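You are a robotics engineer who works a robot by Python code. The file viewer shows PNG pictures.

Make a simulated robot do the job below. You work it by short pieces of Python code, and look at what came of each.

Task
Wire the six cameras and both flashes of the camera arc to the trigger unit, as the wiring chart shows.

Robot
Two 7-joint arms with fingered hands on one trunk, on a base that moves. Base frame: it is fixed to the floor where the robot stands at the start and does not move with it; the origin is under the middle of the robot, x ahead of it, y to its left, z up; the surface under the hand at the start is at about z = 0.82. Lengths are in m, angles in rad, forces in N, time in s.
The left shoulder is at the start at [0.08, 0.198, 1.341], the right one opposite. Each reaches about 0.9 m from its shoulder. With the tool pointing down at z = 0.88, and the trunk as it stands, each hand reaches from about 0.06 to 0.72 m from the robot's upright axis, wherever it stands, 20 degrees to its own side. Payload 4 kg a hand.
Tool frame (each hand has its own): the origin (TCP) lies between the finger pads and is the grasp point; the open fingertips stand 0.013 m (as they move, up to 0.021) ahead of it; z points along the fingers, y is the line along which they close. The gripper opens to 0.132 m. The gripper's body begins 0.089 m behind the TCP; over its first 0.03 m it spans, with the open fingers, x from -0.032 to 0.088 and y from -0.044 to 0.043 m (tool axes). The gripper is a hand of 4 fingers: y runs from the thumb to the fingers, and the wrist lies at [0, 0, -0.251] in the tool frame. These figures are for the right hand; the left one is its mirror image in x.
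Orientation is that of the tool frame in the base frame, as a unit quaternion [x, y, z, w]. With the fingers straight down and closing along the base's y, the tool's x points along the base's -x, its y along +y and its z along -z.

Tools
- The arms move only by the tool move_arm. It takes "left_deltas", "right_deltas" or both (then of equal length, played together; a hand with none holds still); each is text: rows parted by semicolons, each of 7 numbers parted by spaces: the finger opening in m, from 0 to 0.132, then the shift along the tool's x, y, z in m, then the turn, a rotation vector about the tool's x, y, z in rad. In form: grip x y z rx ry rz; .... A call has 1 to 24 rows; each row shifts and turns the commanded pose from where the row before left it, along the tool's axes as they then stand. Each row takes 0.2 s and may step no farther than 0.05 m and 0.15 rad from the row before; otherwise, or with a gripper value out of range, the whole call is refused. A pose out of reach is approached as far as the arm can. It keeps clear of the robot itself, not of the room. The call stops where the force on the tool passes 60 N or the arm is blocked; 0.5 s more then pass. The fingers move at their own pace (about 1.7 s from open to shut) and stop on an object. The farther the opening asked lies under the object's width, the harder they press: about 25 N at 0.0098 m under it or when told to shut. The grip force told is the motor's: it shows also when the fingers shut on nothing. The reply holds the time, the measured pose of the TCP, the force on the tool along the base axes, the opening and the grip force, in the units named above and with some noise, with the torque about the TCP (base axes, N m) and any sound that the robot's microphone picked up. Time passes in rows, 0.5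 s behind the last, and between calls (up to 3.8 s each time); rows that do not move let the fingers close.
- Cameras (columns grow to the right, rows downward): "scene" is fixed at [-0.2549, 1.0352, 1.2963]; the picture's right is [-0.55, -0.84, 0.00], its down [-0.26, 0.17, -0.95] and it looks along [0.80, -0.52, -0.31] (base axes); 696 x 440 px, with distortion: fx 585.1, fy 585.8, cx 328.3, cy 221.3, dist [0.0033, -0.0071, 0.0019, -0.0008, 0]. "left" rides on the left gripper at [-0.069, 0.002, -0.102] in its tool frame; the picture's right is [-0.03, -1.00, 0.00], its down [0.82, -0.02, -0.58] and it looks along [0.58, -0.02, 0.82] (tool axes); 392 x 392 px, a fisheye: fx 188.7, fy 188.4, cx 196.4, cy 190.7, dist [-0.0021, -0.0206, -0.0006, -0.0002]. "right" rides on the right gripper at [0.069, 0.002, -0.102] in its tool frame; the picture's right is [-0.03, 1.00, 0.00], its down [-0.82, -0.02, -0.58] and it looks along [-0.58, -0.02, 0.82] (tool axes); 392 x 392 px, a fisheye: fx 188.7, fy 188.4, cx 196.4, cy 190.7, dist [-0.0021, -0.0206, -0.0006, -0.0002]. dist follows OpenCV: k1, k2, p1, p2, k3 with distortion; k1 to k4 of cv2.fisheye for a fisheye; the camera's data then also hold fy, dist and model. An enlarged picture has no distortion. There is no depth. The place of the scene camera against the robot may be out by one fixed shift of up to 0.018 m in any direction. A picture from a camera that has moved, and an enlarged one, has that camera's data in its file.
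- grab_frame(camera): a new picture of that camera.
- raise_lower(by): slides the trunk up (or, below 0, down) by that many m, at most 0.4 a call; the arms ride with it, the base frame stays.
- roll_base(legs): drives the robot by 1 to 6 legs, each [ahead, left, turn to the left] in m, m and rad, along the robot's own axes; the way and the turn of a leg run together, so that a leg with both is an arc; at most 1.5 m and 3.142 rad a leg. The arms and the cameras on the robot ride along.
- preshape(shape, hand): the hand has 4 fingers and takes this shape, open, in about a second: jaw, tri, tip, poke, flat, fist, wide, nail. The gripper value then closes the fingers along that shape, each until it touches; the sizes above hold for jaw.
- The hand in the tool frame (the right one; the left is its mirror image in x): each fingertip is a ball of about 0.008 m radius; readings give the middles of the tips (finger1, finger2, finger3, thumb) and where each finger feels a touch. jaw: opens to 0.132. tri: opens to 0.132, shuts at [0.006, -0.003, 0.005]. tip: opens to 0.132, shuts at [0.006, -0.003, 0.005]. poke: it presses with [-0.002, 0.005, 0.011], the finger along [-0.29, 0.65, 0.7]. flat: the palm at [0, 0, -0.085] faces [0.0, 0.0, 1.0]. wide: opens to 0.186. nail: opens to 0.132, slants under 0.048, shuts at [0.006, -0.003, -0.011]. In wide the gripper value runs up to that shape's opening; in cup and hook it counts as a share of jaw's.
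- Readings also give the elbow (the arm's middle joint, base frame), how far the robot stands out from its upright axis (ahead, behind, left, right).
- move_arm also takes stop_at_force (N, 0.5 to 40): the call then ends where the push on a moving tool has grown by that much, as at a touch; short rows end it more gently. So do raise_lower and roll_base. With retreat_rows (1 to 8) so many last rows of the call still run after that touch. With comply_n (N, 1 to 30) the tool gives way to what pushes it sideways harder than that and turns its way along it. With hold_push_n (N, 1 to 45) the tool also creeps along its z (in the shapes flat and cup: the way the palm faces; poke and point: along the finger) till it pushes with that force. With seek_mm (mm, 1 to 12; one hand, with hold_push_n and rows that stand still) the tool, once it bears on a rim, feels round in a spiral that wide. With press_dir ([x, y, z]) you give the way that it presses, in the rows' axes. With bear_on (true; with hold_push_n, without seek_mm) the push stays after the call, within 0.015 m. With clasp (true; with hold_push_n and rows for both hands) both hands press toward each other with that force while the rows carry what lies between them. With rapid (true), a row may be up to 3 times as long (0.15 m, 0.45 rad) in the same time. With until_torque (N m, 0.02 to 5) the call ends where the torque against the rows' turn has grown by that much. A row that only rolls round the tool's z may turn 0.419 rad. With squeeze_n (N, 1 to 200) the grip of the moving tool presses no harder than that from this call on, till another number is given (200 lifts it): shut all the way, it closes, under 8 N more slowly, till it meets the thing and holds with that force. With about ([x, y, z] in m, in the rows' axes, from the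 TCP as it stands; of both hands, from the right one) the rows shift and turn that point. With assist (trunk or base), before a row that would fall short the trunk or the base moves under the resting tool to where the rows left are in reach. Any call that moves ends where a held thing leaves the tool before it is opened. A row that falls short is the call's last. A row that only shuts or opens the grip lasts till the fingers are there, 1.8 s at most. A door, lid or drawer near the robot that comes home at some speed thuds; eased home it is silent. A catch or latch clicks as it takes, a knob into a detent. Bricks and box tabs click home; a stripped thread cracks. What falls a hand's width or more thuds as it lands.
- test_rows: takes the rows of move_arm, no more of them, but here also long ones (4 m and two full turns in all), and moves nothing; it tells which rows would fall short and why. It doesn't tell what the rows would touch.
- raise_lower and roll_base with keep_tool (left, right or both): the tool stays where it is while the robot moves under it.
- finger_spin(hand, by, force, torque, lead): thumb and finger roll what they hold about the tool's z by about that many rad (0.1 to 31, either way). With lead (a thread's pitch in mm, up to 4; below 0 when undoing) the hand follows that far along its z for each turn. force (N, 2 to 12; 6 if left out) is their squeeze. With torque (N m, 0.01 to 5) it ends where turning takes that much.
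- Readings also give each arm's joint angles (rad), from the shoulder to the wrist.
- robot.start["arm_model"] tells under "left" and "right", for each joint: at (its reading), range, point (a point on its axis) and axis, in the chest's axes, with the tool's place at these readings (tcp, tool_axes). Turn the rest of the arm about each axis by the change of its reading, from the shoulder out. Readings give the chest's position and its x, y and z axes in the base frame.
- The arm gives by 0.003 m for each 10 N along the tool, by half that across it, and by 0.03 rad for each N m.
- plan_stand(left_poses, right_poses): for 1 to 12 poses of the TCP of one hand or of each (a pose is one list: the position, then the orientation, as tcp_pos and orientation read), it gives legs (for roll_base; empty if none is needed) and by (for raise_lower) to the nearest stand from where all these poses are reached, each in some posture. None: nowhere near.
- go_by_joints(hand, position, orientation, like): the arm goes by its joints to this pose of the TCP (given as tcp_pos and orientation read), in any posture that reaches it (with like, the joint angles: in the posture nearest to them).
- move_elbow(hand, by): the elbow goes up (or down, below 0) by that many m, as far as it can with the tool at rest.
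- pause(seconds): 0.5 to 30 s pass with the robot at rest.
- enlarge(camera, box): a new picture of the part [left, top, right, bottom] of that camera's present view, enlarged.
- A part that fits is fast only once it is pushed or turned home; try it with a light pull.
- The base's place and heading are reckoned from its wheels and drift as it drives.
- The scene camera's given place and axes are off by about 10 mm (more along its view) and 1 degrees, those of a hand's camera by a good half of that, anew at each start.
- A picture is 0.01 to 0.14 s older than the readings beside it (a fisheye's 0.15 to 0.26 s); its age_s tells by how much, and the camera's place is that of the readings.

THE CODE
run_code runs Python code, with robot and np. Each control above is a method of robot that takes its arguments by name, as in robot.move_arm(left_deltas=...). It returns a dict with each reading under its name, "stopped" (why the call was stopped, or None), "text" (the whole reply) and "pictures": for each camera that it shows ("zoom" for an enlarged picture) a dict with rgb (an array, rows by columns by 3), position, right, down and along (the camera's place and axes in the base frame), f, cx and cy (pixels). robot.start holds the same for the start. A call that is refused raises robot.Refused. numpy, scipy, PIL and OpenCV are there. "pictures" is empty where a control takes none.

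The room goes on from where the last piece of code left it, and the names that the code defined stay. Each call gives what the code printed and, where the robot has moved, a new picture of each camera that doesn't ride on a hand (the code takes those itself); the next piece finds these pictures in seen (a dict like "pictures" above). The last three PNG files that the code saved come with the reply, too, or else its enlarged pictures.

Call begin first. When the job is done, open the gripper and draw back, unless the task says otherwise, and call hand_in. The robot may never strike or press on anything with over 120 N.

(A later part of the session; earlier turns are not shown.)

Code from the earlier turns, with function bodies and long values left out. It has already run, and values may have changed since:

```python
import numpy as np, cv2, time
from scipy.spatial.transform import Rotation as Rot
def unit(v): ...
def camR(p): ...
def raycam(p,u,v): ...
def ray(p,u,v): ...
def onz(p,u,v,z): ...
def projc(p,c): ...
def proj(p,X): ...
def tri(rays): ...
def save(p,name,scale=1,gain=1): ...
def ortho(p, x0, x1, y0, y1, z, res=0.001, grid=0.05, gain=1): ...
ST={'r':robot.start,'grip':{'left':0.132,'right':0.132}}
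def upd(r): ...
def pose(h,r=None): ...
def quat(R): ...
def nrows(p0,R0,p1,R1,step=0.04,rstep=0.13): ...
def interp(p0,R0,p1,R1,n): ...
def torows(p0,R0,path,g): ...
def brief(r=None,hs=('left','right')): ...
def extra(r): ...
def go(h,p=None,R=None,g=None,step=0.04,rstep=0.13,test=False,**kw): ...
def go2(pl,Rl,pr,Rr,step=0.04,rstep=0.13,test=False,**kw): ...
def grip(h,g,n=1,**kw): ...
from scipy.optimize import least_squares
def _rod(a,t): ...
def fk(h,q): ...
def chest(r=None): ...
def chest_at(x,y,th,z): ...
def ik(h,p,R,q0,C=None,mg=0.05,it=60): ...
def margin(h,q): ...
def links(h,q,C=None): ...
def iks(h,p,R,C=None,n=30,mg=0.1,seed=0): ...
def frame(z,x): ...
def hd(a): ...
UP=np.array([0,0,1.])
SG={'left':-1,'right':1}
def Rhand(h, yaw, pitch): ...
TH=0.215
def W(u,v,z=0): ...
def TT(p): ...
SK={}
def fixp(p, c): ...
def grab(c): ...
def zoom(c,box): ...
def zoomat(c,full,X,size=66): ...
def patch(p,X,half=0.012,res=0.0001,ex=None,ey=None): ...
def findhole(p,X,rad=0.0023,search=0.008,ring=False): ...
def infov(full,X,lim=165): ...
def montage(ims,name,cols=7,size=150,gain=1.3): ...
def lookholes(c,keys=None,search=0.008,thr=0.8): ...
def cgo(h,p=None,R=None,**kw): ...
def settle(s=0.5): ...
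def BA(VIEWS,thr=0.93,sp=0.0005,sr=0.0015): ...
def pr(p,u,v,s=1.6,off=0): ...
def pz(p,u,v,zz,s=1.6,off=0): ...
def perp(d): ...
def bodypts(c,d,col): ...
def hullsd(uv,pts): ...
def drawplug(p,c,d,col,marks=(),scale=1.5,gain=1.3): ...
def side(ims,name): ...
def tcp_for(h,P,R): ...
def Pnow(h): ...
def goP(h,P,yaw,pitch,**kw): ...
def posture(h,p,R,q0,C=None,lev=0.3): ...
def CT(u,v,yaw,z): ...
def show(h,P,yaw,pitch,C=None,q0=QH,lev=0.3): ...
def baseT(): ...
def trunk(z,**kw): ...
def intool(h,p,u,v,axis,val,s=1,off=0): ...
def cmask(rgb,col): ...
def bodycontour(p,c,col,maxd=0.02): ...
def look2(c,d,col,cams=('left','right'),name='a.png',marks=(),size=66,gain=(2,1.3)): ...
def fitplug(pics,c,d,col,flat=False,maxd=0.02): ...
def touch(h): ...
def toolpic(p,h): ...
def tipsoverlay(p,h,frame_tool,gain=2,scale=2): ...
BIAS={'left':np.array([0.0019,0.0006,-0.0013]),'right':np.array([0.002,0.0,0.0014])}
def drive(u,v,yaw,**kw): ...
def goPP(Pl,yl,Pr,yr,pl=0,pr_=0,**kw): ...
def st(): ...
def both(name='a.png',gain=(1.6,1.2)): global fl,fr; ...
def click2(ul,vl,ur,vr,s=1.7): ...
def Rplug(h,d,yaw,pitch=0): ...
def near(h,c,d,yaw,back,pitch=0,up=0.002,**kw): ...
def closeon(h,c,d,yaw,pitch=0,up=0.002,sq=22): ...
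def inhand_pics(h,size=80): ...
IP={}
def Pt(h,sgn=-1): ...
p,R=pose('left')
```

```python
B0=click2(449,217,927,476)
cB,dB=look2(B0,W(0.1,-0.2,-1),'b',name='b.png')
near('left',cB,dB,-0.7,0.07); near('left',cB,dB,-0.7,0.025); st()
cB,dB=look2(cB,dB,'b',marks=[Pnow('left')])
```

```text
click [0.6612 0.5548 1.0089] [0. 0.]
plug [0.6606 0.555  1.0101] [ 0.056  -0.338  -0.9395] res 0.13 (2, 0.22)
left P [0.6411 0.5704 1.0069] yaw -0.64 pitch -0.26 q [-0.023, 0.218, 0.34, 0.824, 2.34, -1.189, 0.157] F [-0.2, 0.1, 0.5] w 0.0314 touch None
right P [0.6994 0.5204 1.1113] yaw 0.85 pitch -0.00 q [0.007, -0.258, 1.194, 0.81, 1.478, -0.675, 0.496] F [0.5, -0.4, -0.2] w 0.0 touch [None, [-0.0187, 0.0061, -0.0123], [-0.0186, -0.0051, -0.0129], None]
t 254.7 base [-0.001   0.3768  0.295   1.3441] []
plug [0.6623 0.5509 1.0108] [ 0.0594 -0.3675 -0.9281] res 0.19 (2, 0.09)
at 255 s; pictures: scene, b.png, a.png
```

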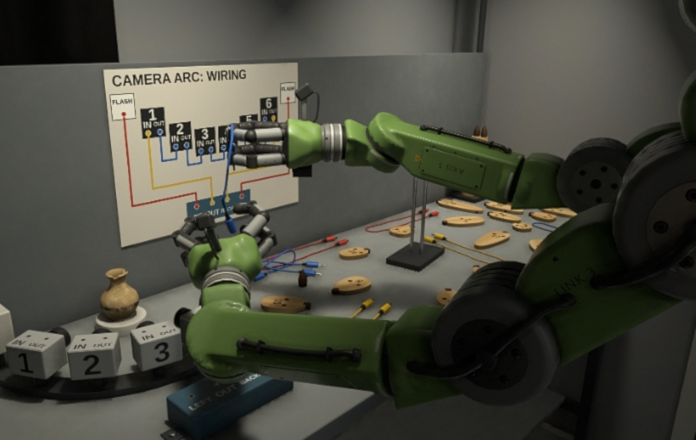

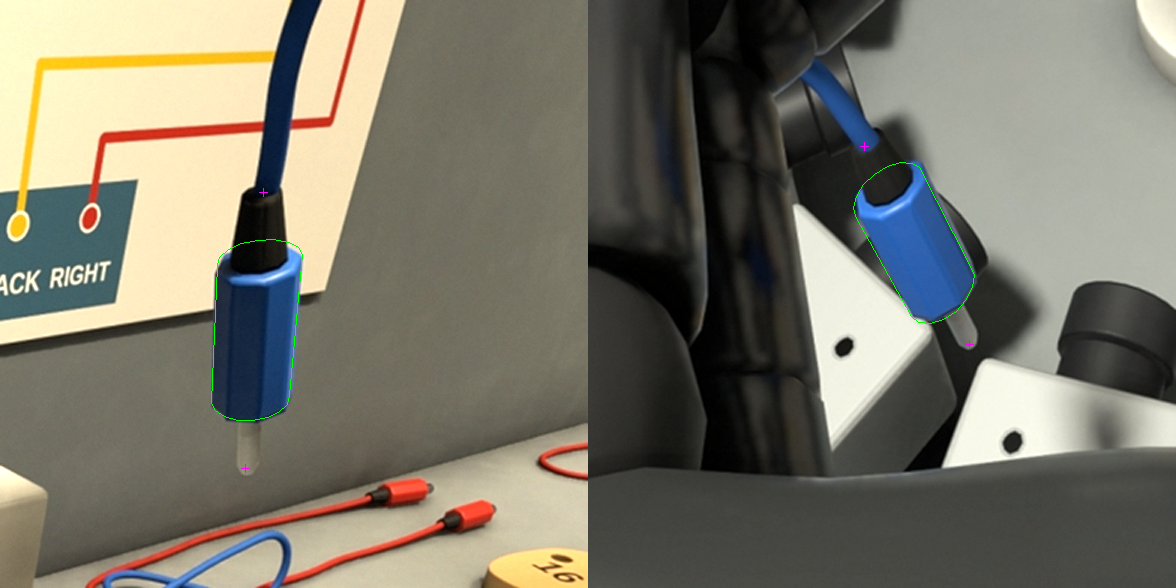

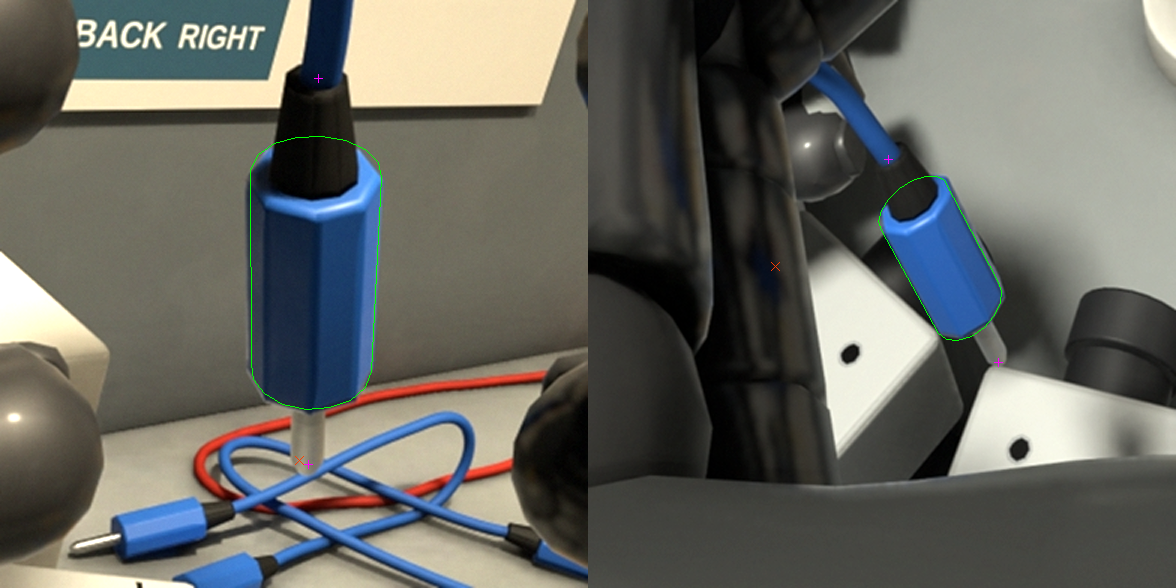

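```python
for i in range(4):
    settle(1); c_,d_=look2(cB,dB,'b',marks=[Pnow('left')]); mv=np.linalg.norm(c_-cB); cB,dB=c_,d_
    if mv<0.0006: break
closeon('left',cB,dB,-0.7)
for i in range(2): settle(1.5); touch('left')
a=zoomat('left',grab('left'),Pnow('left'),80); b=zoomat('right',grab('right'),Pnow('left'),80)
side([drawplug(a,None,None,'b',[Pnow('left')],gain=2),drawplug(b,None,None,'b',[Pnow('left')])],'a.png'); touch('right')
```

```text
plug [0.6623 0.5508 1.0109] [ 0.0632 -0.3652 -0.9288] res 0.17 (2, 0.01)
err [-0.0011  0.0013  0.0012]
err [-0.0005 -0.0007 -0.0017]
left touch [None, [0.0173, 0.0052, -0.0119], [0.0182, -0.0064, -0.0141], None] tips [[-0.0181, 0.0034, -0.0121], [0.0184, 0.0108, -0.0113], [0.0178, -0.0104, -0.0133], [-0.0175, -0.0056, -0.0124]] w 0.0014 gf 21.4
left touch [None, [0.0177, 0.0051, -0.0118], [0.0187, -0.0062, -0.0145], None] tips [[-0.0181, 0.0034, -0.0121], [0.0184, 0.0108, -0.0113], [0.0178, -0.0104, -0.0133], [-0.0175, -0.0056, -0.0124]] w 0.0014 gf 22.1
left touch [None, [0.0184, 0.0059, -0.0121], [0.0173, -0.0052, -0.014], None] tips [[-0.0181, 0.0034, -0.0121], [0.0184, 0.0108, -0.0113], [0.0178, -0.0104, -0.0133], [-0.0175, -0.0056, -0.0124]] w 0.0014 gf 21.9
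right touch [None, [-0.0183, 0.006, -0.0116], [-0.0186, -0.0052, -0.0129], None] tips [[0.0182, 0.0028, -0.0109], [-0.0189, 0.0112, -0.0126], [-0.0183, -0.0098, -0.0131], [0.0181, -0.0077, -0.0112]] w 0.0 gf 21.8
at 265 s; pictures: scene, a.png
```

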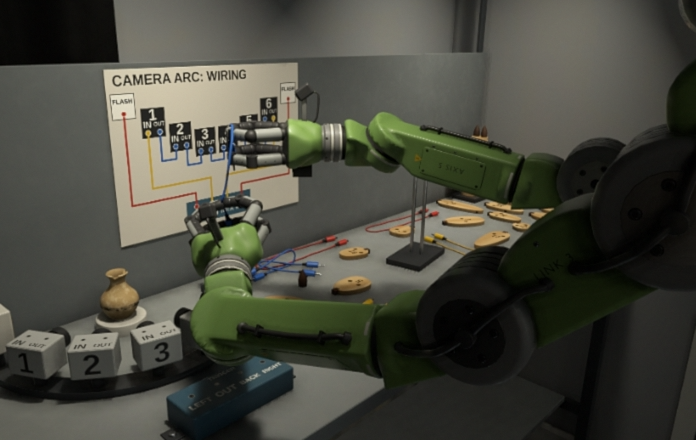

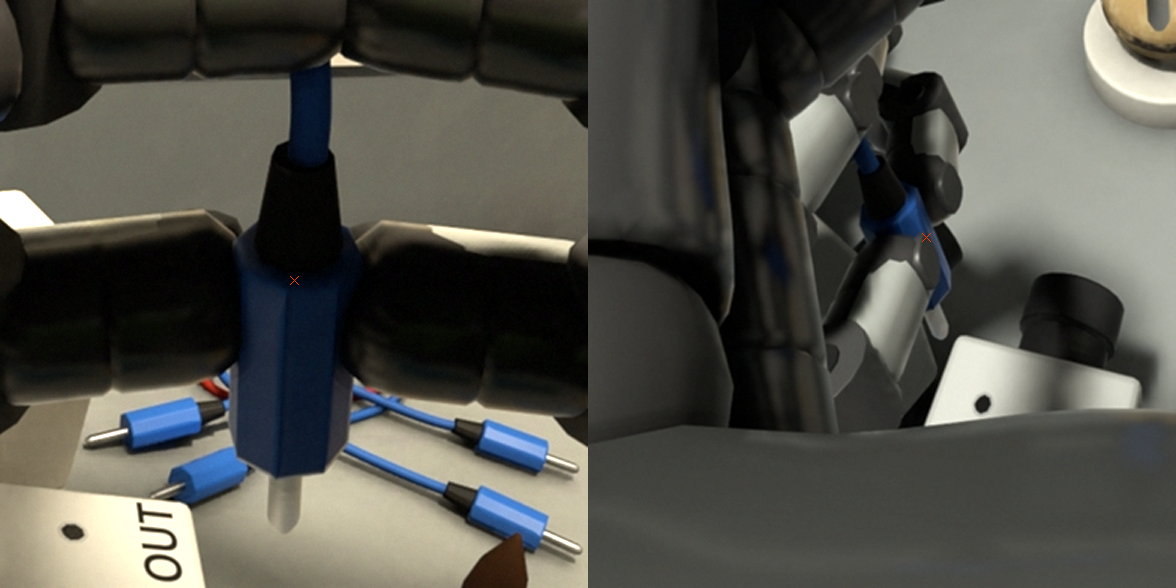

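```python
def Pt(h,sgn=-1): return np.array([sgn*SG[h]*0.018,0,-0.0070])+BIAS[h]
grip('left',0.028,n=2)
p,R=pose('left'); cgo('left',p-0.02*R[:,2],step=0.01); settle(1.5)
cB,dB=look2(cB,dB,'b',marks=[Pnow('left')],name='b.png')
R=near('left',cB,dB,-0.7,0.0,step=0.006)
for i in range(3): settle(); print(R.T@(cB-0.002*dB-Pnow('left')))
```

```text
plug [0.6623 0.5509 1.011 ] [ 0.0233 -0.3726 -0.9277] res 0.24 (2, 0.02)
[0.0001 0.0021 0.0003]
[0.0002 0.0021 0.0003]
[0.0002 0.0021 0.0003]
at 272 s; pictures: scene, b.png
```

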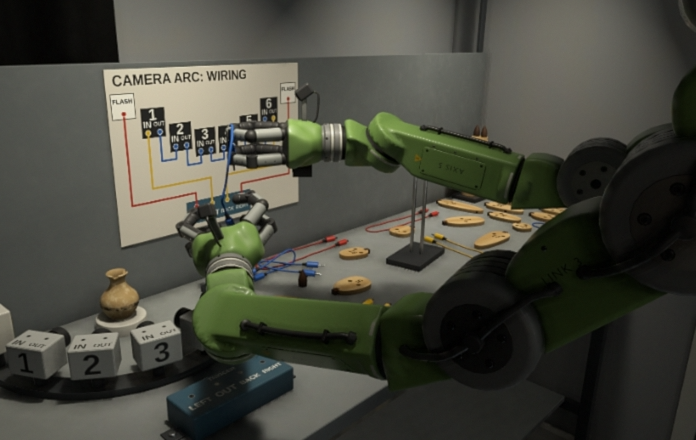

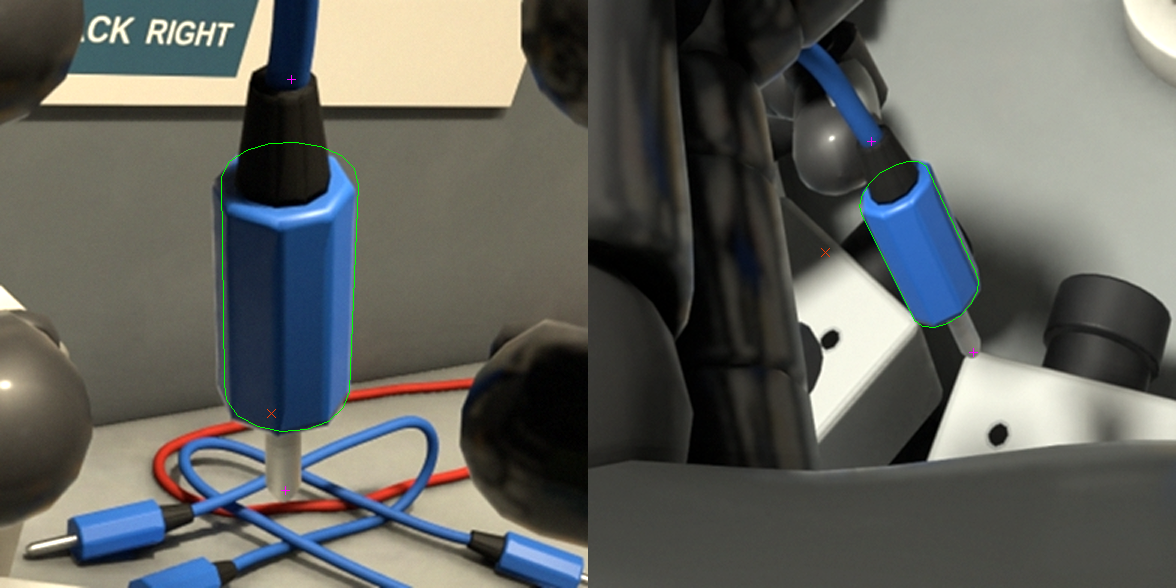

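```python
p,R_=pose('left'); go('left',p+0.0017*R[:,1],R); settle(); print(R.T@(cB-0.002*dB-Pnow('left')))
a0=zoomat('left',grab('left'),Pnow('left'),80)
grip('left',0.0,n=3,squeeze_n=22)
for i in range(3): settle(1.0); touch('left')
a=zoomat('left',grab('left'),Pnow('left'),80); b=zoomat('right',grab('right'),Pnow('left'),80)
side([drawplug(a0,None,None,'b',[Pnow('left')],gain=2,scale=1.2),drawplug(a,None,None,'b',[Pnow('left')],gain=2,scale=1.2),drawplug(b,None,None,'b',[Pnow('left')],scale=1.2)],'a.png'); touch('right')
```

```text
[ 0.0014 -0.0013  0.0002]
left touch None tips [[-0.018, 0.0039, -0.0108], [0.0187, 0.006, -0.0137], [0.0179, -0.0054, -0.0139], [-0.0187, -0.0064, -0.0104]] w 0.0 gf 22.0
left touch None tips [[-0.0183, 0.0029, -0.0125], [0.0187, 0.006, -0.0137], [0.0179, -0.0054, -0.0139], [-0.0177, -0.0058, -0.0108]] w 0.0 gf 22.2
left touch None tips [[-0.019, 0.0028, -0.0102], [0.0178, 0.0063, -0.0125], [0.0179, -0.0054, -0.0139], [-0.0177, -0.0058, -0.0108]] w 0.0 gf 21.7
right touch [None, [-0.0193, 0.0065, -0.012], [-0.018, -0.0051, -0.0128], None] tips [[0.0182, 0.0028, -0.0109], [-0.0189, 0.0112, -0.0126], [-0.0183, -0.0098, -0.0131], [0.0181, -0.0077, -0.0112]] w 0.0 gf 21.1
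at 280 s; pictures: scene, a.png
```

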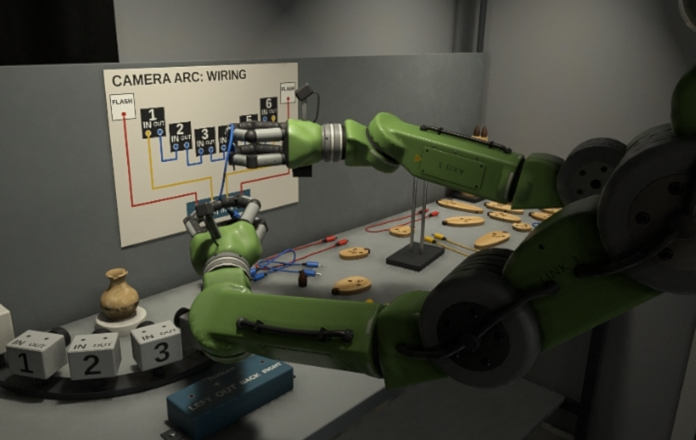

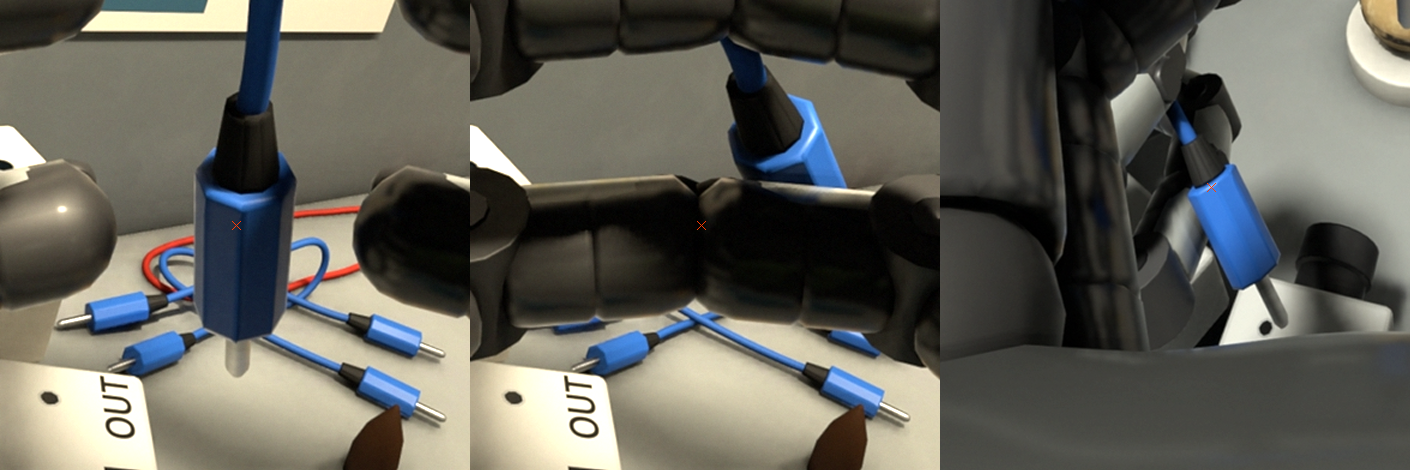

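```python
CMD={}
def cmd(h):
    p,R=pose(h)
    if h in CMD:
        pc,Rc=CMD[h]
        if np.linalg.norm(pc-p)<0.0035 and Rot.from_matrix(Rc.T@R).magnitude()<0.025: return pc,Rc
    return p,R
def setcmd(h,p,R,w=0.3):
    pm,Rm=pose(h); CMD[h]=(p+w*(pm-p),R@Rot.from_rotvec(w*Rot.from_matrix(R.T@Rm).as_rotvec()).as_matrix())
    if np.linalg.norm(pm-p)>0.0035: CMD.pop(h)
def go(h,p=None,R=None,g=None,step=0.04,rstep=0.13,test=False,**kw):
    p0,R0=cmd(h)
    p=p0 if p is None else np.array(p,float); R=R0 if R is None else R
    if g is not None and not test: ST['grip'][h]=g
    rows=torows(p0,R0,interp(p0,R0,p,R,nrows(p0,R0,p,R,step,rstep)),ST['grip'][h])
    if test: return robot.test_rows(**{h+'_deltas':';'.join(rows[:24])})['text']
    for i in range(0,len(rows),24):
        r=upd(robot.move_arm(**{h+'_deltas':';'.join(rows[i:i+24])},**kw))
        if r['stopped']: print('STOP',r['stopped']); CMD.pop(h,None); return r
    setcmd(h,p,R); return r
def go2(pl,Rl,pr,Rr,step=0.04,rstep=0.13,test=False,**kw):
    a=cmd('left'); b=cmd('right')
    pl=a[0] if pl is None else np.array(pl,float); pr=b[0] if pr is None else np.array(pr,float)
    Rl=a[1] if Rl is None else Rl; Rr=b[1] if Rr is None else Rr
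    n=max(nrows(*a,pl,Rl,step,rstep),nrows(*b,pr,Rr,step,rstep))
    ra=torows(*a,interp(*a,pl,Rl,n),ST['grip']['left']); rb=torows(*b,interp(*b,pr,Rr,n),ST['grip']['right'])
    if test: return robot.test_rows(left_deltas=';'.join(ra[:24]),right_deltas=';'.join(rb[:24]))['text']
    for i in range(0,n,24):
        r=upd(robot.move_arm(left_deltas=';'.join(ra[i:i+24]),right_deltas=';'.join(rb[i:i+24]),**kw))
        if r['stopped']: print('STOP',r['stopped']); CMD.clear(); return r
    setcmd('left',pl,Rl); setcmd('right',pr,Rr); return r
def Pt(h,sgn=-1): return np.array([sgn*SG[h]*0.018,0,-0.0092])+BIAS[h]
def gstate(h):
    r=ST['r']; T=r.get(h+'_touch'); tips=np.array(r[h+'_fingertips'])
    if not T or T[1] is None or T[2] is None: print(h,'NO GRIP',T); return None
    a=np.mean([T[1][2],T[2][2]])-tips[1:3,2].mean()
    print(h,'grip: ahead of pads %.1f mm, skew %.1f, z %.1f, x %.1f, halfgap %.1f, gf %.0f'%(a*1e3,(T[1][2]-T[2][2])*1e3,np.mean([T[1][2],T[2][2]])*1e3,np.mean([T[1][0],T[2][0]])*1e3,(tips[1,1]-tips[2,1])*500,r[h+'_finger_force']),'Q',T[0],T[3]); return a
grip('left',0.028,n=2)
p,R=pose('left'); cgo('left',p-0.02*R[:,2],step=0.01); settle(2.5)
cB,dB=look2(cB,dB,'b',marks=[Pnow('left')],name='b.png')
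near('left',cB,dB,-0.7,0.015,step=0.006); settle(1)
cB,dB=look2(cB,dB,'b',marks=[Pnow('left')],name='b.png')
R=near('left',cB,dB,-0.7,0.0,step=0.006); print(R.T@(cB-0.002*dB-Pnow('left')))
grip('left',0.0,n=3,squeeze_n=4); gstate('left'); settle(); gstate('left')
a=zoomat('left',grab('left'),Pnow('left'),80)
save(drawplug(a,None,None,'b',[Pnow('left')],gain=2),'a.png'); gstate('right')
```

```text
plug [0.6623 0.5508 1.0119] [ 0.0068 -0.4291 -0.9032] res 0.25 (2, 0.0)
plug [0.6621 0.5508 1.0116] [ 0.006  -0.4571 -0.8894] res 0.30 (2, 0.45)
[-0.0005 -0.0002 -0.0007]
left grip: ahead of pads 0.4 mm, skew 2.6, z -10.6, x 19.2, halfgap 12.2, gf 4 Q None None
left grip: ahead of pads 0.5 mm, skew 1.2, z -10.5, x 18.5, halfgap 12.2, gf 4 Q None None
right grip: ahead of pads 0.3 mm, skew 2.0, z -12.5, x -18.1, halfgap 10.5, gf 22 Q None None
at 296 s; pictures: scene, b.png, a.png
```

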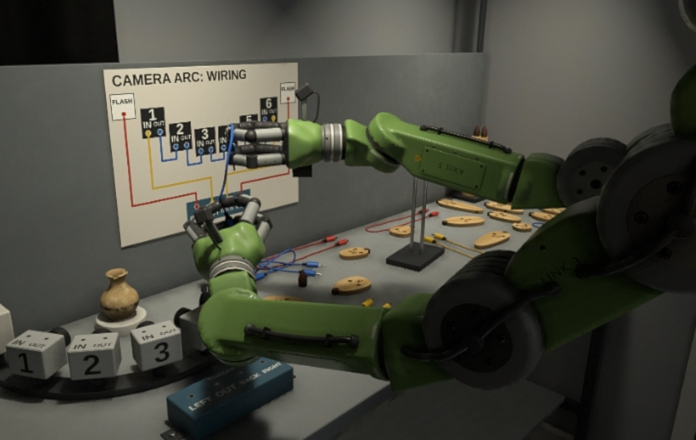

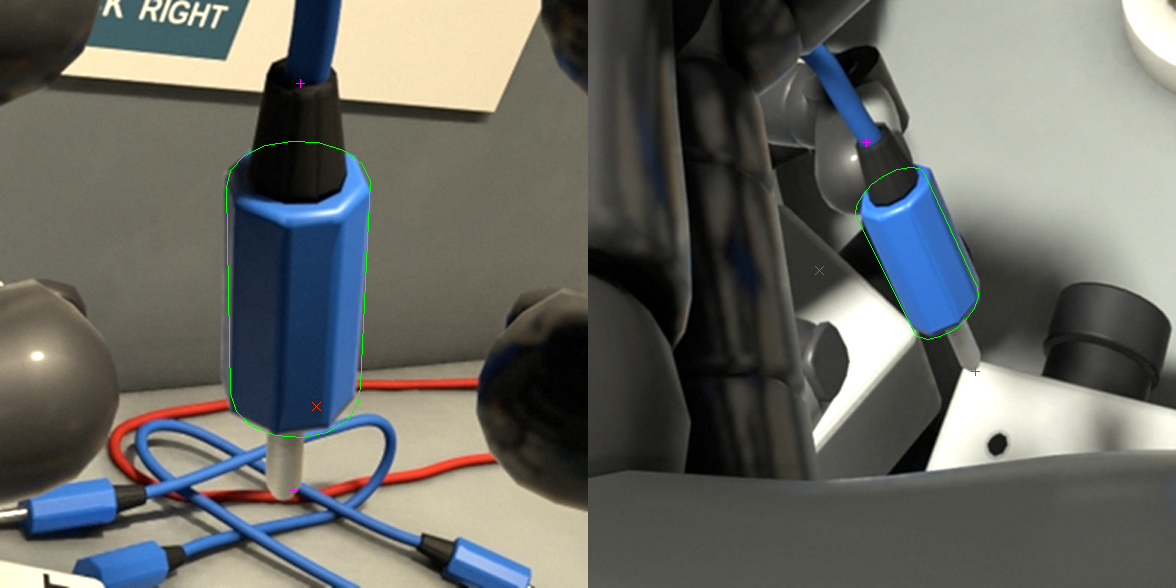

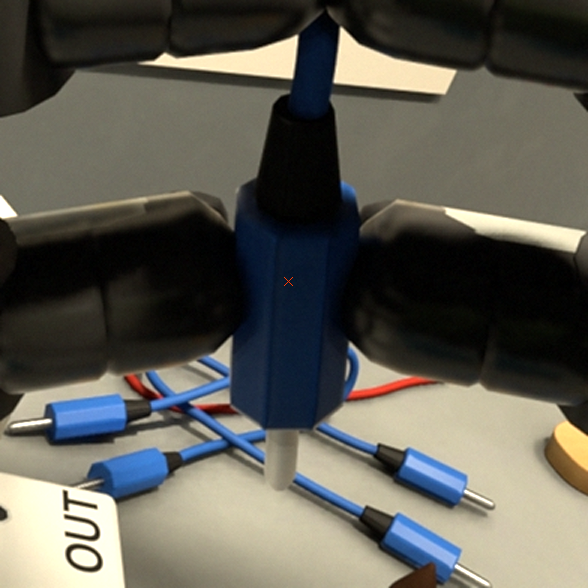

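```python
grip('left',0.0,n=2,squeeze_n=10); gstate('left'); grip('left',0.0,n=2,squeeze_n=16); settle(); gstate('left')
goPP((0.665,0.585,1.0),-0.55,(0.70,0.51,1.06),0.85,step=0.015,rstep=0.08); gstate('left'); gstate('right')
trunk(1.30,keep_tool='both')
goPP((0.665,0.59,0.985),-0.5,(0.715,0.51,0.945),0.87,step=0.012,rstep=0.08); settle(); st(); gstate('left'); gstate('right'); both('c.png')
for h,n in (('left','a.png'),('right','b.png')):
    IP[h]=inhand_pics(h); side([drawplug(p,None,None,'b',[Pnow(h)],gain=1.8,scale=1.7) for p in IP[h]],n)
```

```text
left grip: ahead of pads -0.9 mm, skew 0.1, z -11.8, x 18.1, halfgap 11.0, gf 10 Q None None
left grip: ahead of pads -0.0 mm, skew 0.6, z -11.2, x 18.1, halfgap 11.0, gf 16 Q None None
left grip: ahead of pads -0.2 mm, skew 1.1, z -11.4, x 18.1, halfgap 11.0, gf 16 Q None None
right grip: ahead of pads 0.3 mm, skew 1.6, z -12.5, x -17.9, halfgap 10.5, gf 22 Q None None
left P [0.6646 0.5904 0.9843] yaw -0.50 pitch 0.00 q [-0.047, 0.091, 0.508, 1.058, 1.709, -0.876, 0.354] F [-0.6, 0.1, -0.3] w 0.0006 touch [None, [0.0178, 0.0061, -0.0118], [0.0179, -0.0053, -0.0128], None]
right P [0.7155 0.5087 0.9459] yaw 0.87 pitch 0.00 q [0.051, 0.012, 0.663, 0.812, 1.88, -0.728, 0.037] F [-0.3, -0.3, -0.5] w 0.0 touch [None, [-0.0192, 0.0061, -0.0118], [-0.0177, -0.0049, -0.013], None]
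t 304.4 base [-0.001   0.3768  0.295   1.302 ] []
left grip: ahead of pads -1.1 mm, skew 1.0, z -12.3, x 17.8, halfgap 11.0, gf 16 Q None None
right grip: ahead of pads 0.5 mm, skew 1.2, z -12.4, x -18.5, halfgap 10.5, gf 22 Q None None
at 304 s; pictures: scene, c.png, a.png, b.png
```

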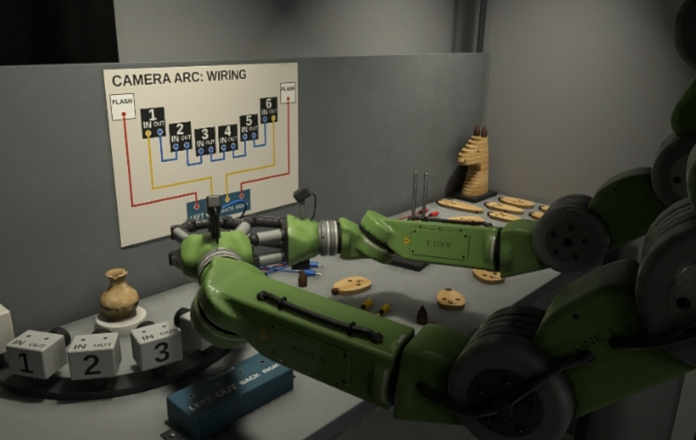

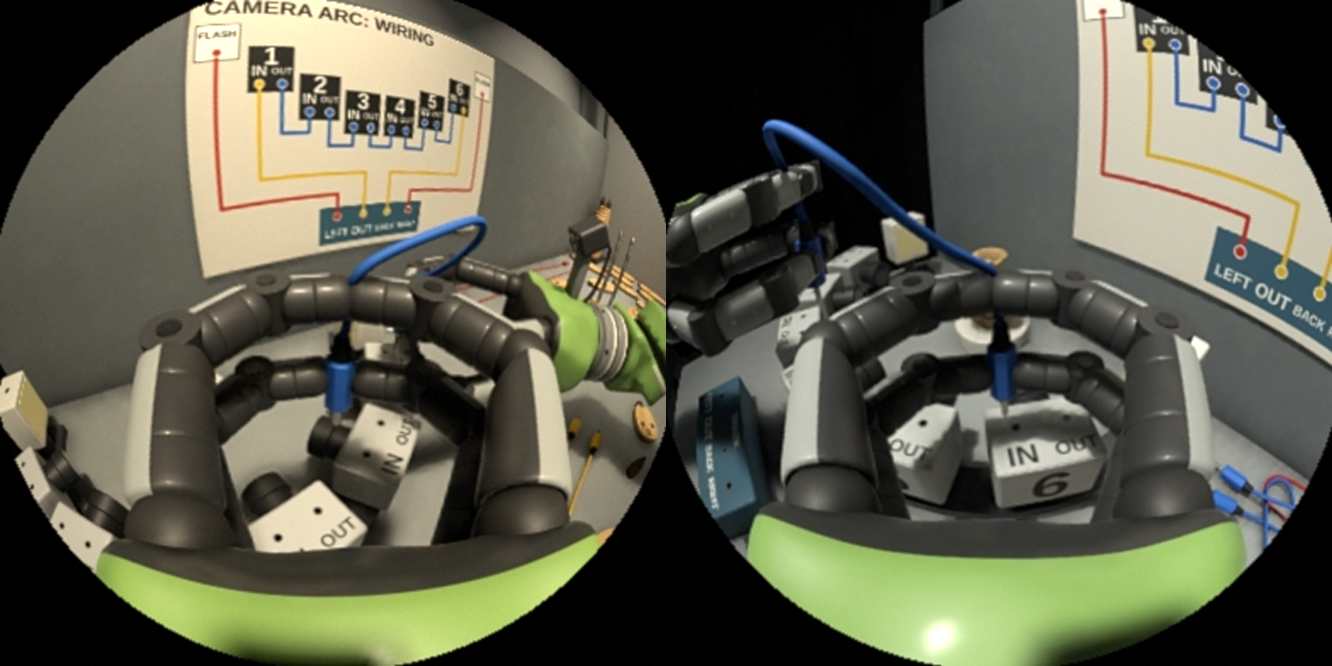

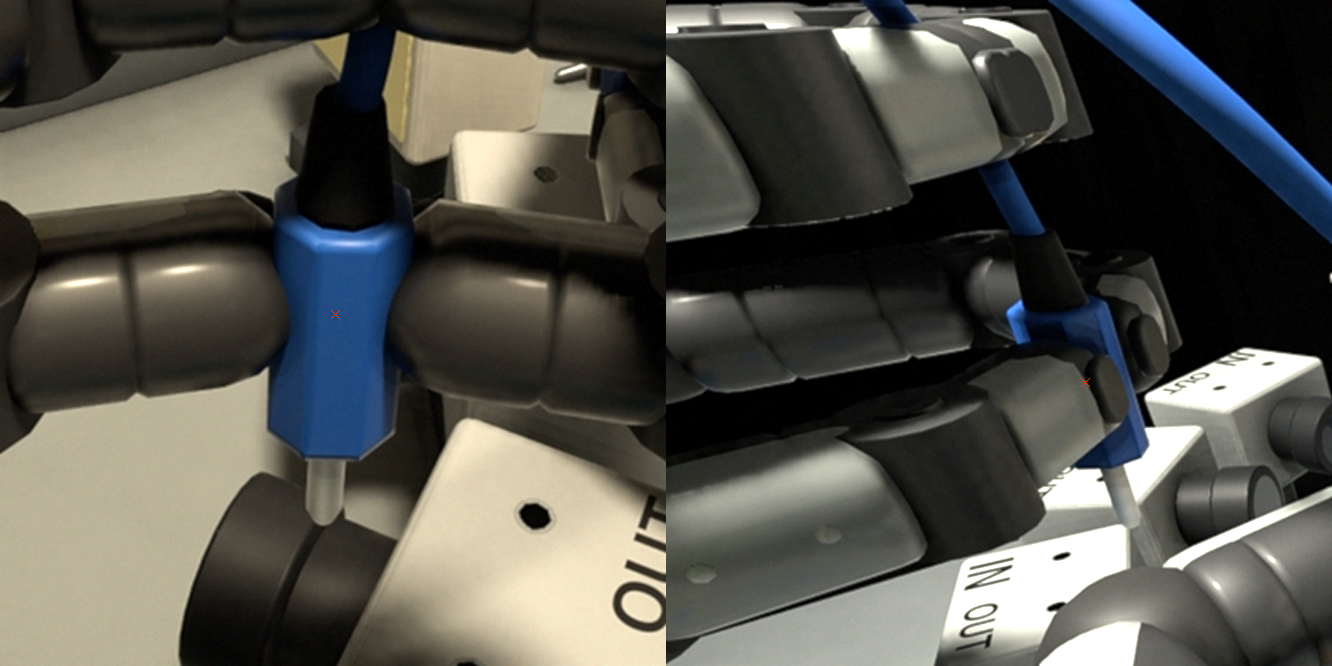

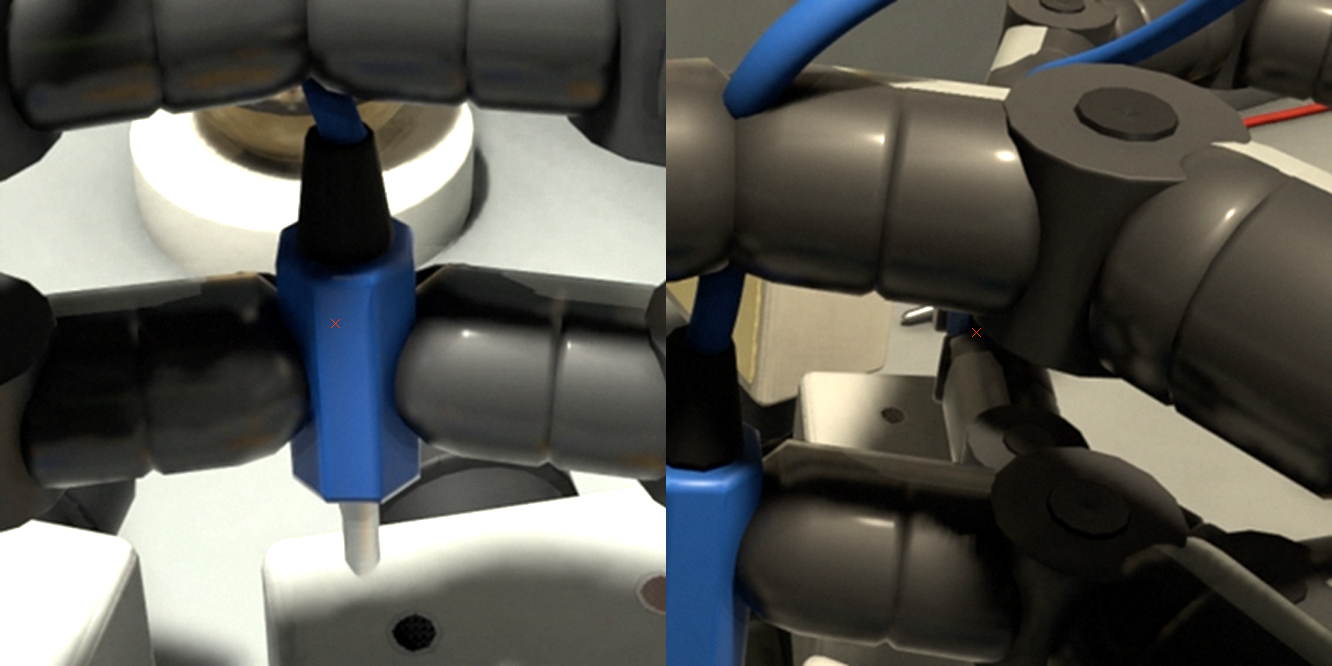

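```python
t,R=pose('left')
tipc,e1=tri([pr(IP['left'][0],324,508,1.7),pr(IP['left'][1],1130,519,1.7,666)]); rel,e2=tri([pr(IP['left'][0],362,100,1.7),pr(IP['left'][1],1029,237,1.7,666)])
print('stereo tipc',R.T@(tipc-t),'rel',R.T@(rel-t),e1,e2,'len',np.linalg.norm(tipc-rel),'dir',R.T@unit(tipc-rel))
def mono(h,p,tipc,rel,s=1.7,Lt=0.0457,zc=None,stip=0.0245):
    q=toolpic(p,h); o,d1=pr(q,*tipc,s); o,d2=pr(q,*rel,s); P=Pt(h); zc=-0.0112+BIAS[h][2] if zc is None else zc
    def res(x):
        A=o+d1*x[0]; B=o+d2*x[1]; f=(P[0]-B[0])/(A[0]-B[0])
        return [np.linalg.norm(A-B)-Lt,(B+f*(A-B))[2]-zc]
    x=least_squares(res,[0.14,0.115],xtol=1e-12).x; A=o+d1*x[0]; B=o+d2*x[1]; return A,unit(A-B)
print('mono left',mono('left',IP['left'][0],(324,508),(362,100)))
print('mono right',mono('right',IP['right'][0],(363,557),(339,137)))
def relocate(cams=('left','right'),keys=None,search=0.009,name='a.png'):
    O=[];ims=[]
    for c in cams:
        o,i,_=lookholes(c,keys=keys,search=search,thr=0.88); O+=o; ims+=i
    if name: montage(ims,name,cols=8,size=130)
    if not O: print('no holes seen'); return
    A=np.array([SK[o['k']][:2] for o in O]); B=np.array([o['X'][:2] for o in O]); m=A.mean(0)
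    w=np.array([abs(unit(o['X']-o['o'])[2]) for o in O])
    f=lambda x,A:(A-m)@_rod([0,0,1],x[2]*10)[:2,:2].T+m+x[:2]
    s=least_squares(lambda x:np.r_[((f(x,A)-B)*w[:,None]).ravel()*1000,x[2]*10/0.02],np.zeros(3),loss='soft_l1',x_scale=1e-3)
    print('shift',s.x[:2],'rot %.4f'%(s.x[2]*10),[(o['c'][0]+o['k'],(np.round((b-a)*1000,1)).tolist()) for o,a,b in zip(O,f(s.x,A),B)])
    for k in SK: SK[k]=np.r_[f(s.x,SK[k][None,:2])[0],SK[k][2]]
relocate()
```

```text
stereo tipc [ 0.0442  0.0006 -0.0124] rel [-0.002  -0.0008 -0.0089] [0.00017842911167877942, 0.00017842911167885263] [0.00027224137280591835, 0.0002722413728059995] len 0.04629103356868892 dir [ 0.9967  0.0311 -0.0745]
mono left (array([ 0.0466,  0.0009, -0.0153]), array([ 0.9939,  0.0351, -0.1045]))
mono right (array([-0.0398,  0.0013, -0.0122]), array([-0.9945,  0.0299, -0.1004]))
shift [ 0.0013 -0.001 ] rot -0.0020 [('l5O', [0.7, -0.7]), ('r1I', [0.0, 4.5]), ('r1O', [-0.3, 4.0]), ('r3I', [-1.1, 2.4]), ('r5O', [-0.3, -0.2]), ('r6I', [-0.0, -0.6])]
at 304 s; pictures: a.png
```

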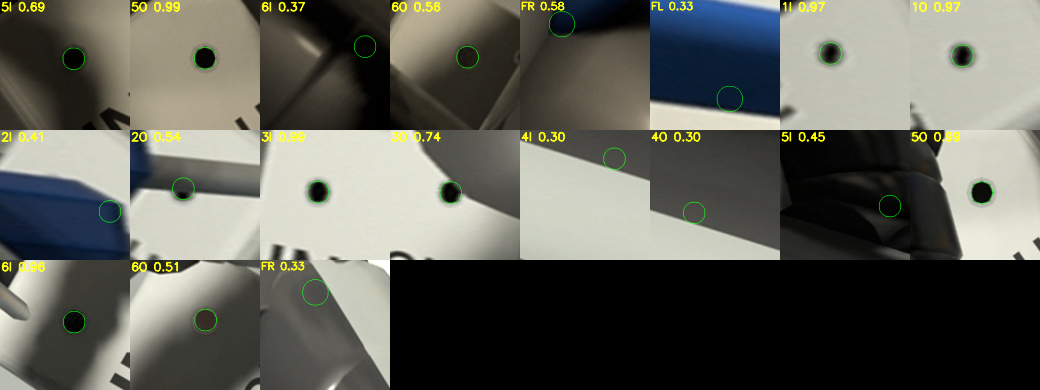

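```python
HELD={'left':(np.array([0.0442,0.0006,-0.0124]),unit([0.9967,0.0311,-0.0745])),'right':mono('right',IP['right'][0],(363,557),(339,137),Lt=0.0463,zc=-0.0095)}
print(HELD['right'])
def tipnow(h): p,R=pose(h); return p+R@HELD[h][0]
def gotip(h,X,R,**kw):
    kw.setdefault('step',0.01); kw.setdefault('rstep',0.06); return cgo(h,np.array(X)-R@HELD[h][0],R,**kw)
def Rins(h,yaw,pitch=None):
    R=Rhand(h,TH+yaw,0); d=HELD[h][1].copy()
    if pitch is not None: d[2]=0; d=unit(d)
    dw=R@d; ax=np.cross(dw,-UP); R=Rot.from_rotvec(ax/max(np.linalg.norm(ax),1e-9)*np.arcsin(np.linalg.norm(ax))).as_matrix()@R
    if pitch: R=Rot.from_rotvec(hd(TH+yaw+np.pi/2)*pitch).as_matrix()@R
    return R
def viewins(h,k,name='a.png',size=66,other=True):
    o='left' if h=='right' else 'right'; X=SK[k]+0.006*UP
    pics=[zoomat(h,grab(h),X,size)]+([zoomat(o,grab(o),X,size)] if other else [])
    side([drawplug(p,None,None,'b',[SK[k],tipnow(h)],gain=1.4,scale=1.7) for p in pics],name); return pics
Ri=Rins('right',0.87,0.0)
gotip('right',SK['6I']+0.006*UP,Ri); settle()
cgo('left',tcp_for('left',W(0.66,0.595,0.945),Rhand('left',TH-0.6,0)),Rhand('left',TH-0.6,0),step=0.012); settle()
pics=viewins('right','6I'); st(); print(tipnow('right')-SK['6I'])
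Xo,s,im=findhole(pics[0],SK['6I'],search=0.005); print(Xo-SK['6I'],s)
```

```text
(array([-0.0404,  0.0013, -0.0117]), array([-0.9957,  0.0294, -0.0878]))
left P [0.6588 0.5949 0.9445] yaw -0.60 pitch -0.00 q [0.003, 0.215, 0.37, 0.932, 1.902, -1.054, 0.209] F [-0.1, 0.2, -0.6] w 0.0006 touch [None, [0.018, 0.006, -0.0106], [0.0173, -0.0061, -0.0114], None]
right P [0.726  0.5097 0.929 ] yaw 0.87 pitch 0.00 q [0.054, 0.105, 0.567, 0.756, 1.96, -0.744, -0.026] F [0.1, 0.7, 0.6] w 0.0 touch [None, [-0.0188, 0.0058, -0.0113], [-0.0186, -0.005, -0.0122], None]
t 307.5 base [-0.001   0.3768  0.295   1.302 ] []
[ 0.0004 -0.0009  0.0073]
[-0.0006  0.0008  0.    ] 0.6332486867904663
at 308 s; pictures: scene, a.png
```

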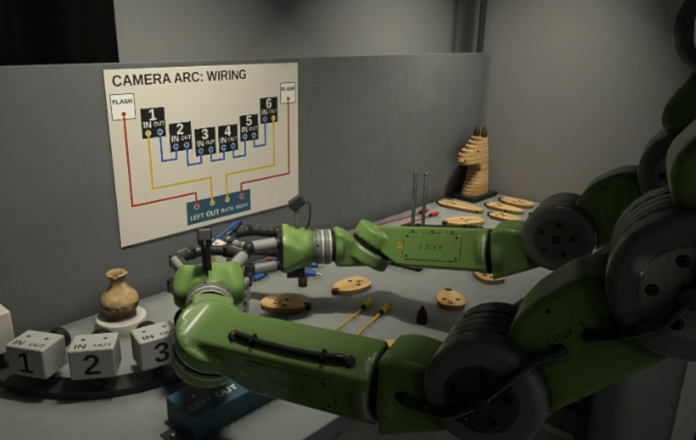

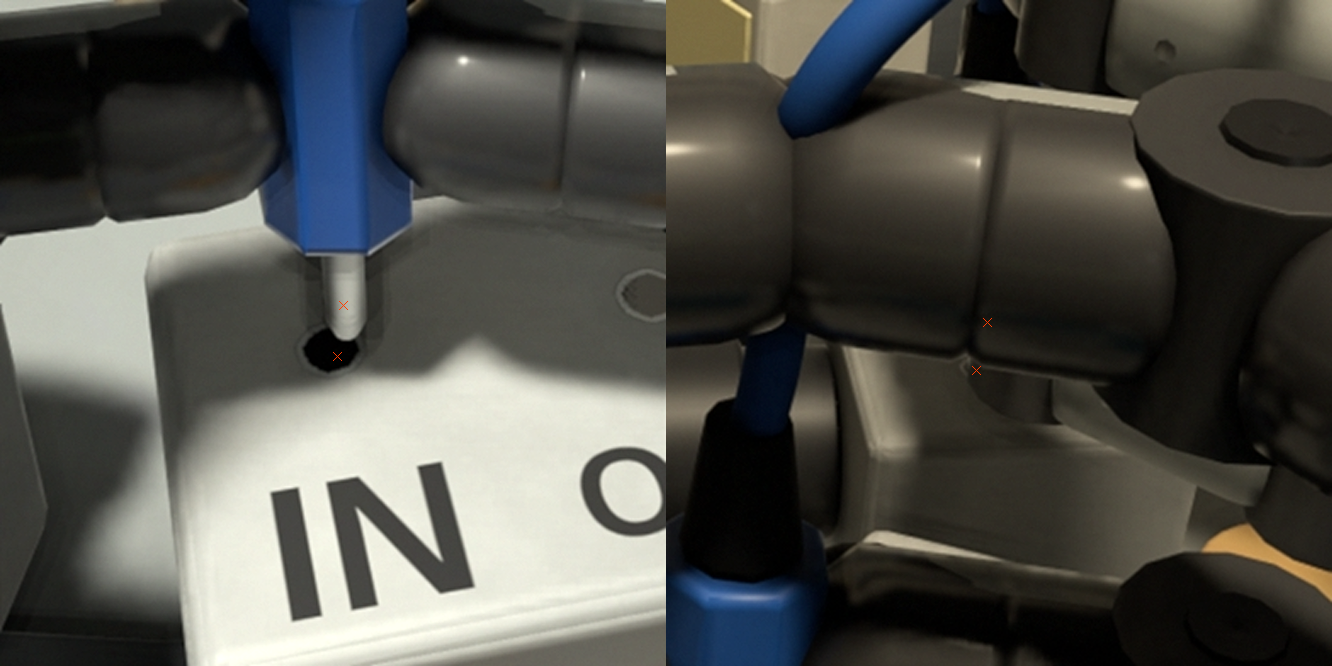

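```python
def retip(h,p,uv,s=1.7):
    o,d=pr(toolpic(p,h),*uv,s); A=o+d*((HELD[h][0]-o)@d); HELD[h]=(A,HELD[h][1]); return A
print(retip('right',pics[0],(346,322)))
H=pz(pics[0],331,350,SK['6I'][2],1.7); dlt=H-tipnow('right'); print(dlt)
pc,Rc=cmd('right'); go('right',pc+[dlt[0],dlt[1],0],Rc); settle()
pics=viewins('right','6I',name='b.png',other=False)
pc,Rc=cmd('right'); r=go('right',pc-0.012*UP,Rc,step=0.001,stop_at_force=3); st(); print(tipnow('right')-H); settle(); print(ST['r']['right_mean force'],tipnow('right')-H)
pics=viewins('right','6I',other=False)
```

```text
[-0.0406  0.0012 -0.0119]
[-0.0003  0.0019 -0.0071]
STOP stopped in row 10 (right hand): the force on the tool changed by as much as was asked; the commanded pose now lies on the row's line, as far along as the tool got
left P [0.6588 0.5951 0.9446] yaw -0.60 pitch -0.00 q [0.003, 0.216, 0.37, 0.93, 1.902, -1.054, 0.209] F [0.2, 0.6, 0.1] w 0.0006 touch [None, [0.0182, 0.0057, -0.0109], [0.0181, -0.0057, -0.0132], None]
right P [0.7259 0.5122 0.9225] yaw 0.87 pitch 0.00 q [0.051, 0.124, 0.538, 0.747, 1.984, -0.745, -0.054] F [-1.3, 0.9, -0.1] w 0.0001 touch [None, [-0.0181, 0.0063, -0.0117], [-0.0181, -0.0051, -0.013], None]
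t 311.1 base [-0.001   0.3768  0.295   1.302 ] ["stopped in row 10 (right hand): the force on the tool changed by as much as was asked; the commanded pose now lies on the row's line, as far along as the tool got"]
[-0.0003  0.0004  0.0006]
[-1.09, -0.14, 1.04] [-0.0005  0.0005  0.0006]
at 312 s; pictures: scene, b.png, a.png
```

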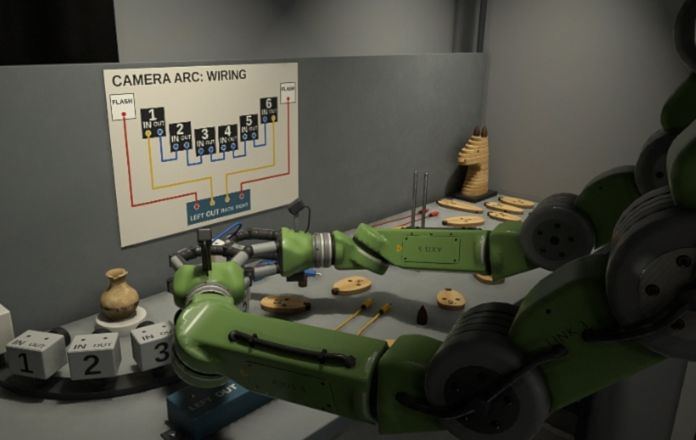

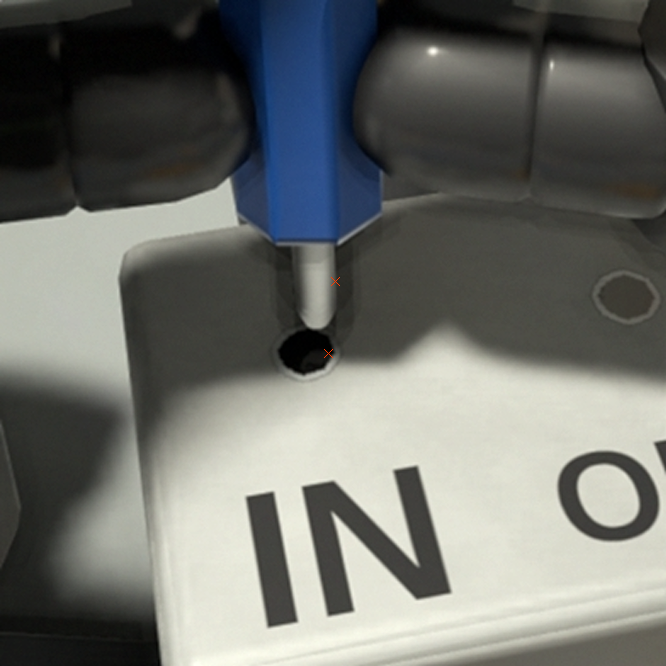

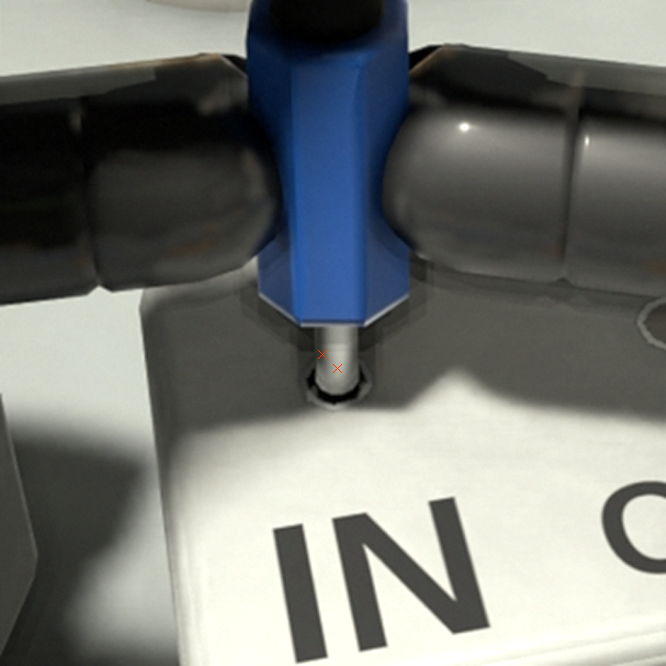

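```python
def push(h,F,n=6,**kw):
    p,R=pose(h); d=R.T@(-UP)
    r=upd(robot.move_arm(**{h+'_deltas':';'.join(['%.4f 0 0 0 0 0 0'%ST['grip'][h]]*n)},hold_push_n=F,press_dir=[float(x) for x in d],**kw)); CMD.pop(h,None)
    print('moved',(pose(h)[0]-p)*1000,'F',r.get(h+'_mean force'),r[h+'_wrist_force'],'M',r[h+'_moment'],[l for l in extra(r) if not any(k in l for k in ('_touch','mean force','joints allow','stops so far'))]); gstate(h); return r
push('right',6); print(tipnow('right')-H,ST['r']['right_touch'])
pics=viewins('right','6I',other=False,size=90)
```

```text
moved [ 0.6  0.  -0.7] F [-1.39, 0.27, 4.14] [-0.9, -0.7, 5.9] M [-0.04, 0.08, 0.0] []
right grip: ahead of pads 0.7 mm, skew 0.5, z -12.2, x -18.0, halfgap 10.5, gf 22 Q None None
[ 0.0002  0.0006 -0.0001] [None, [-0.019, 0.0058, -0.0119], [-0.017, -0.0052, -0.0124], None]
at 313 s; pictures: scene, a.png
```

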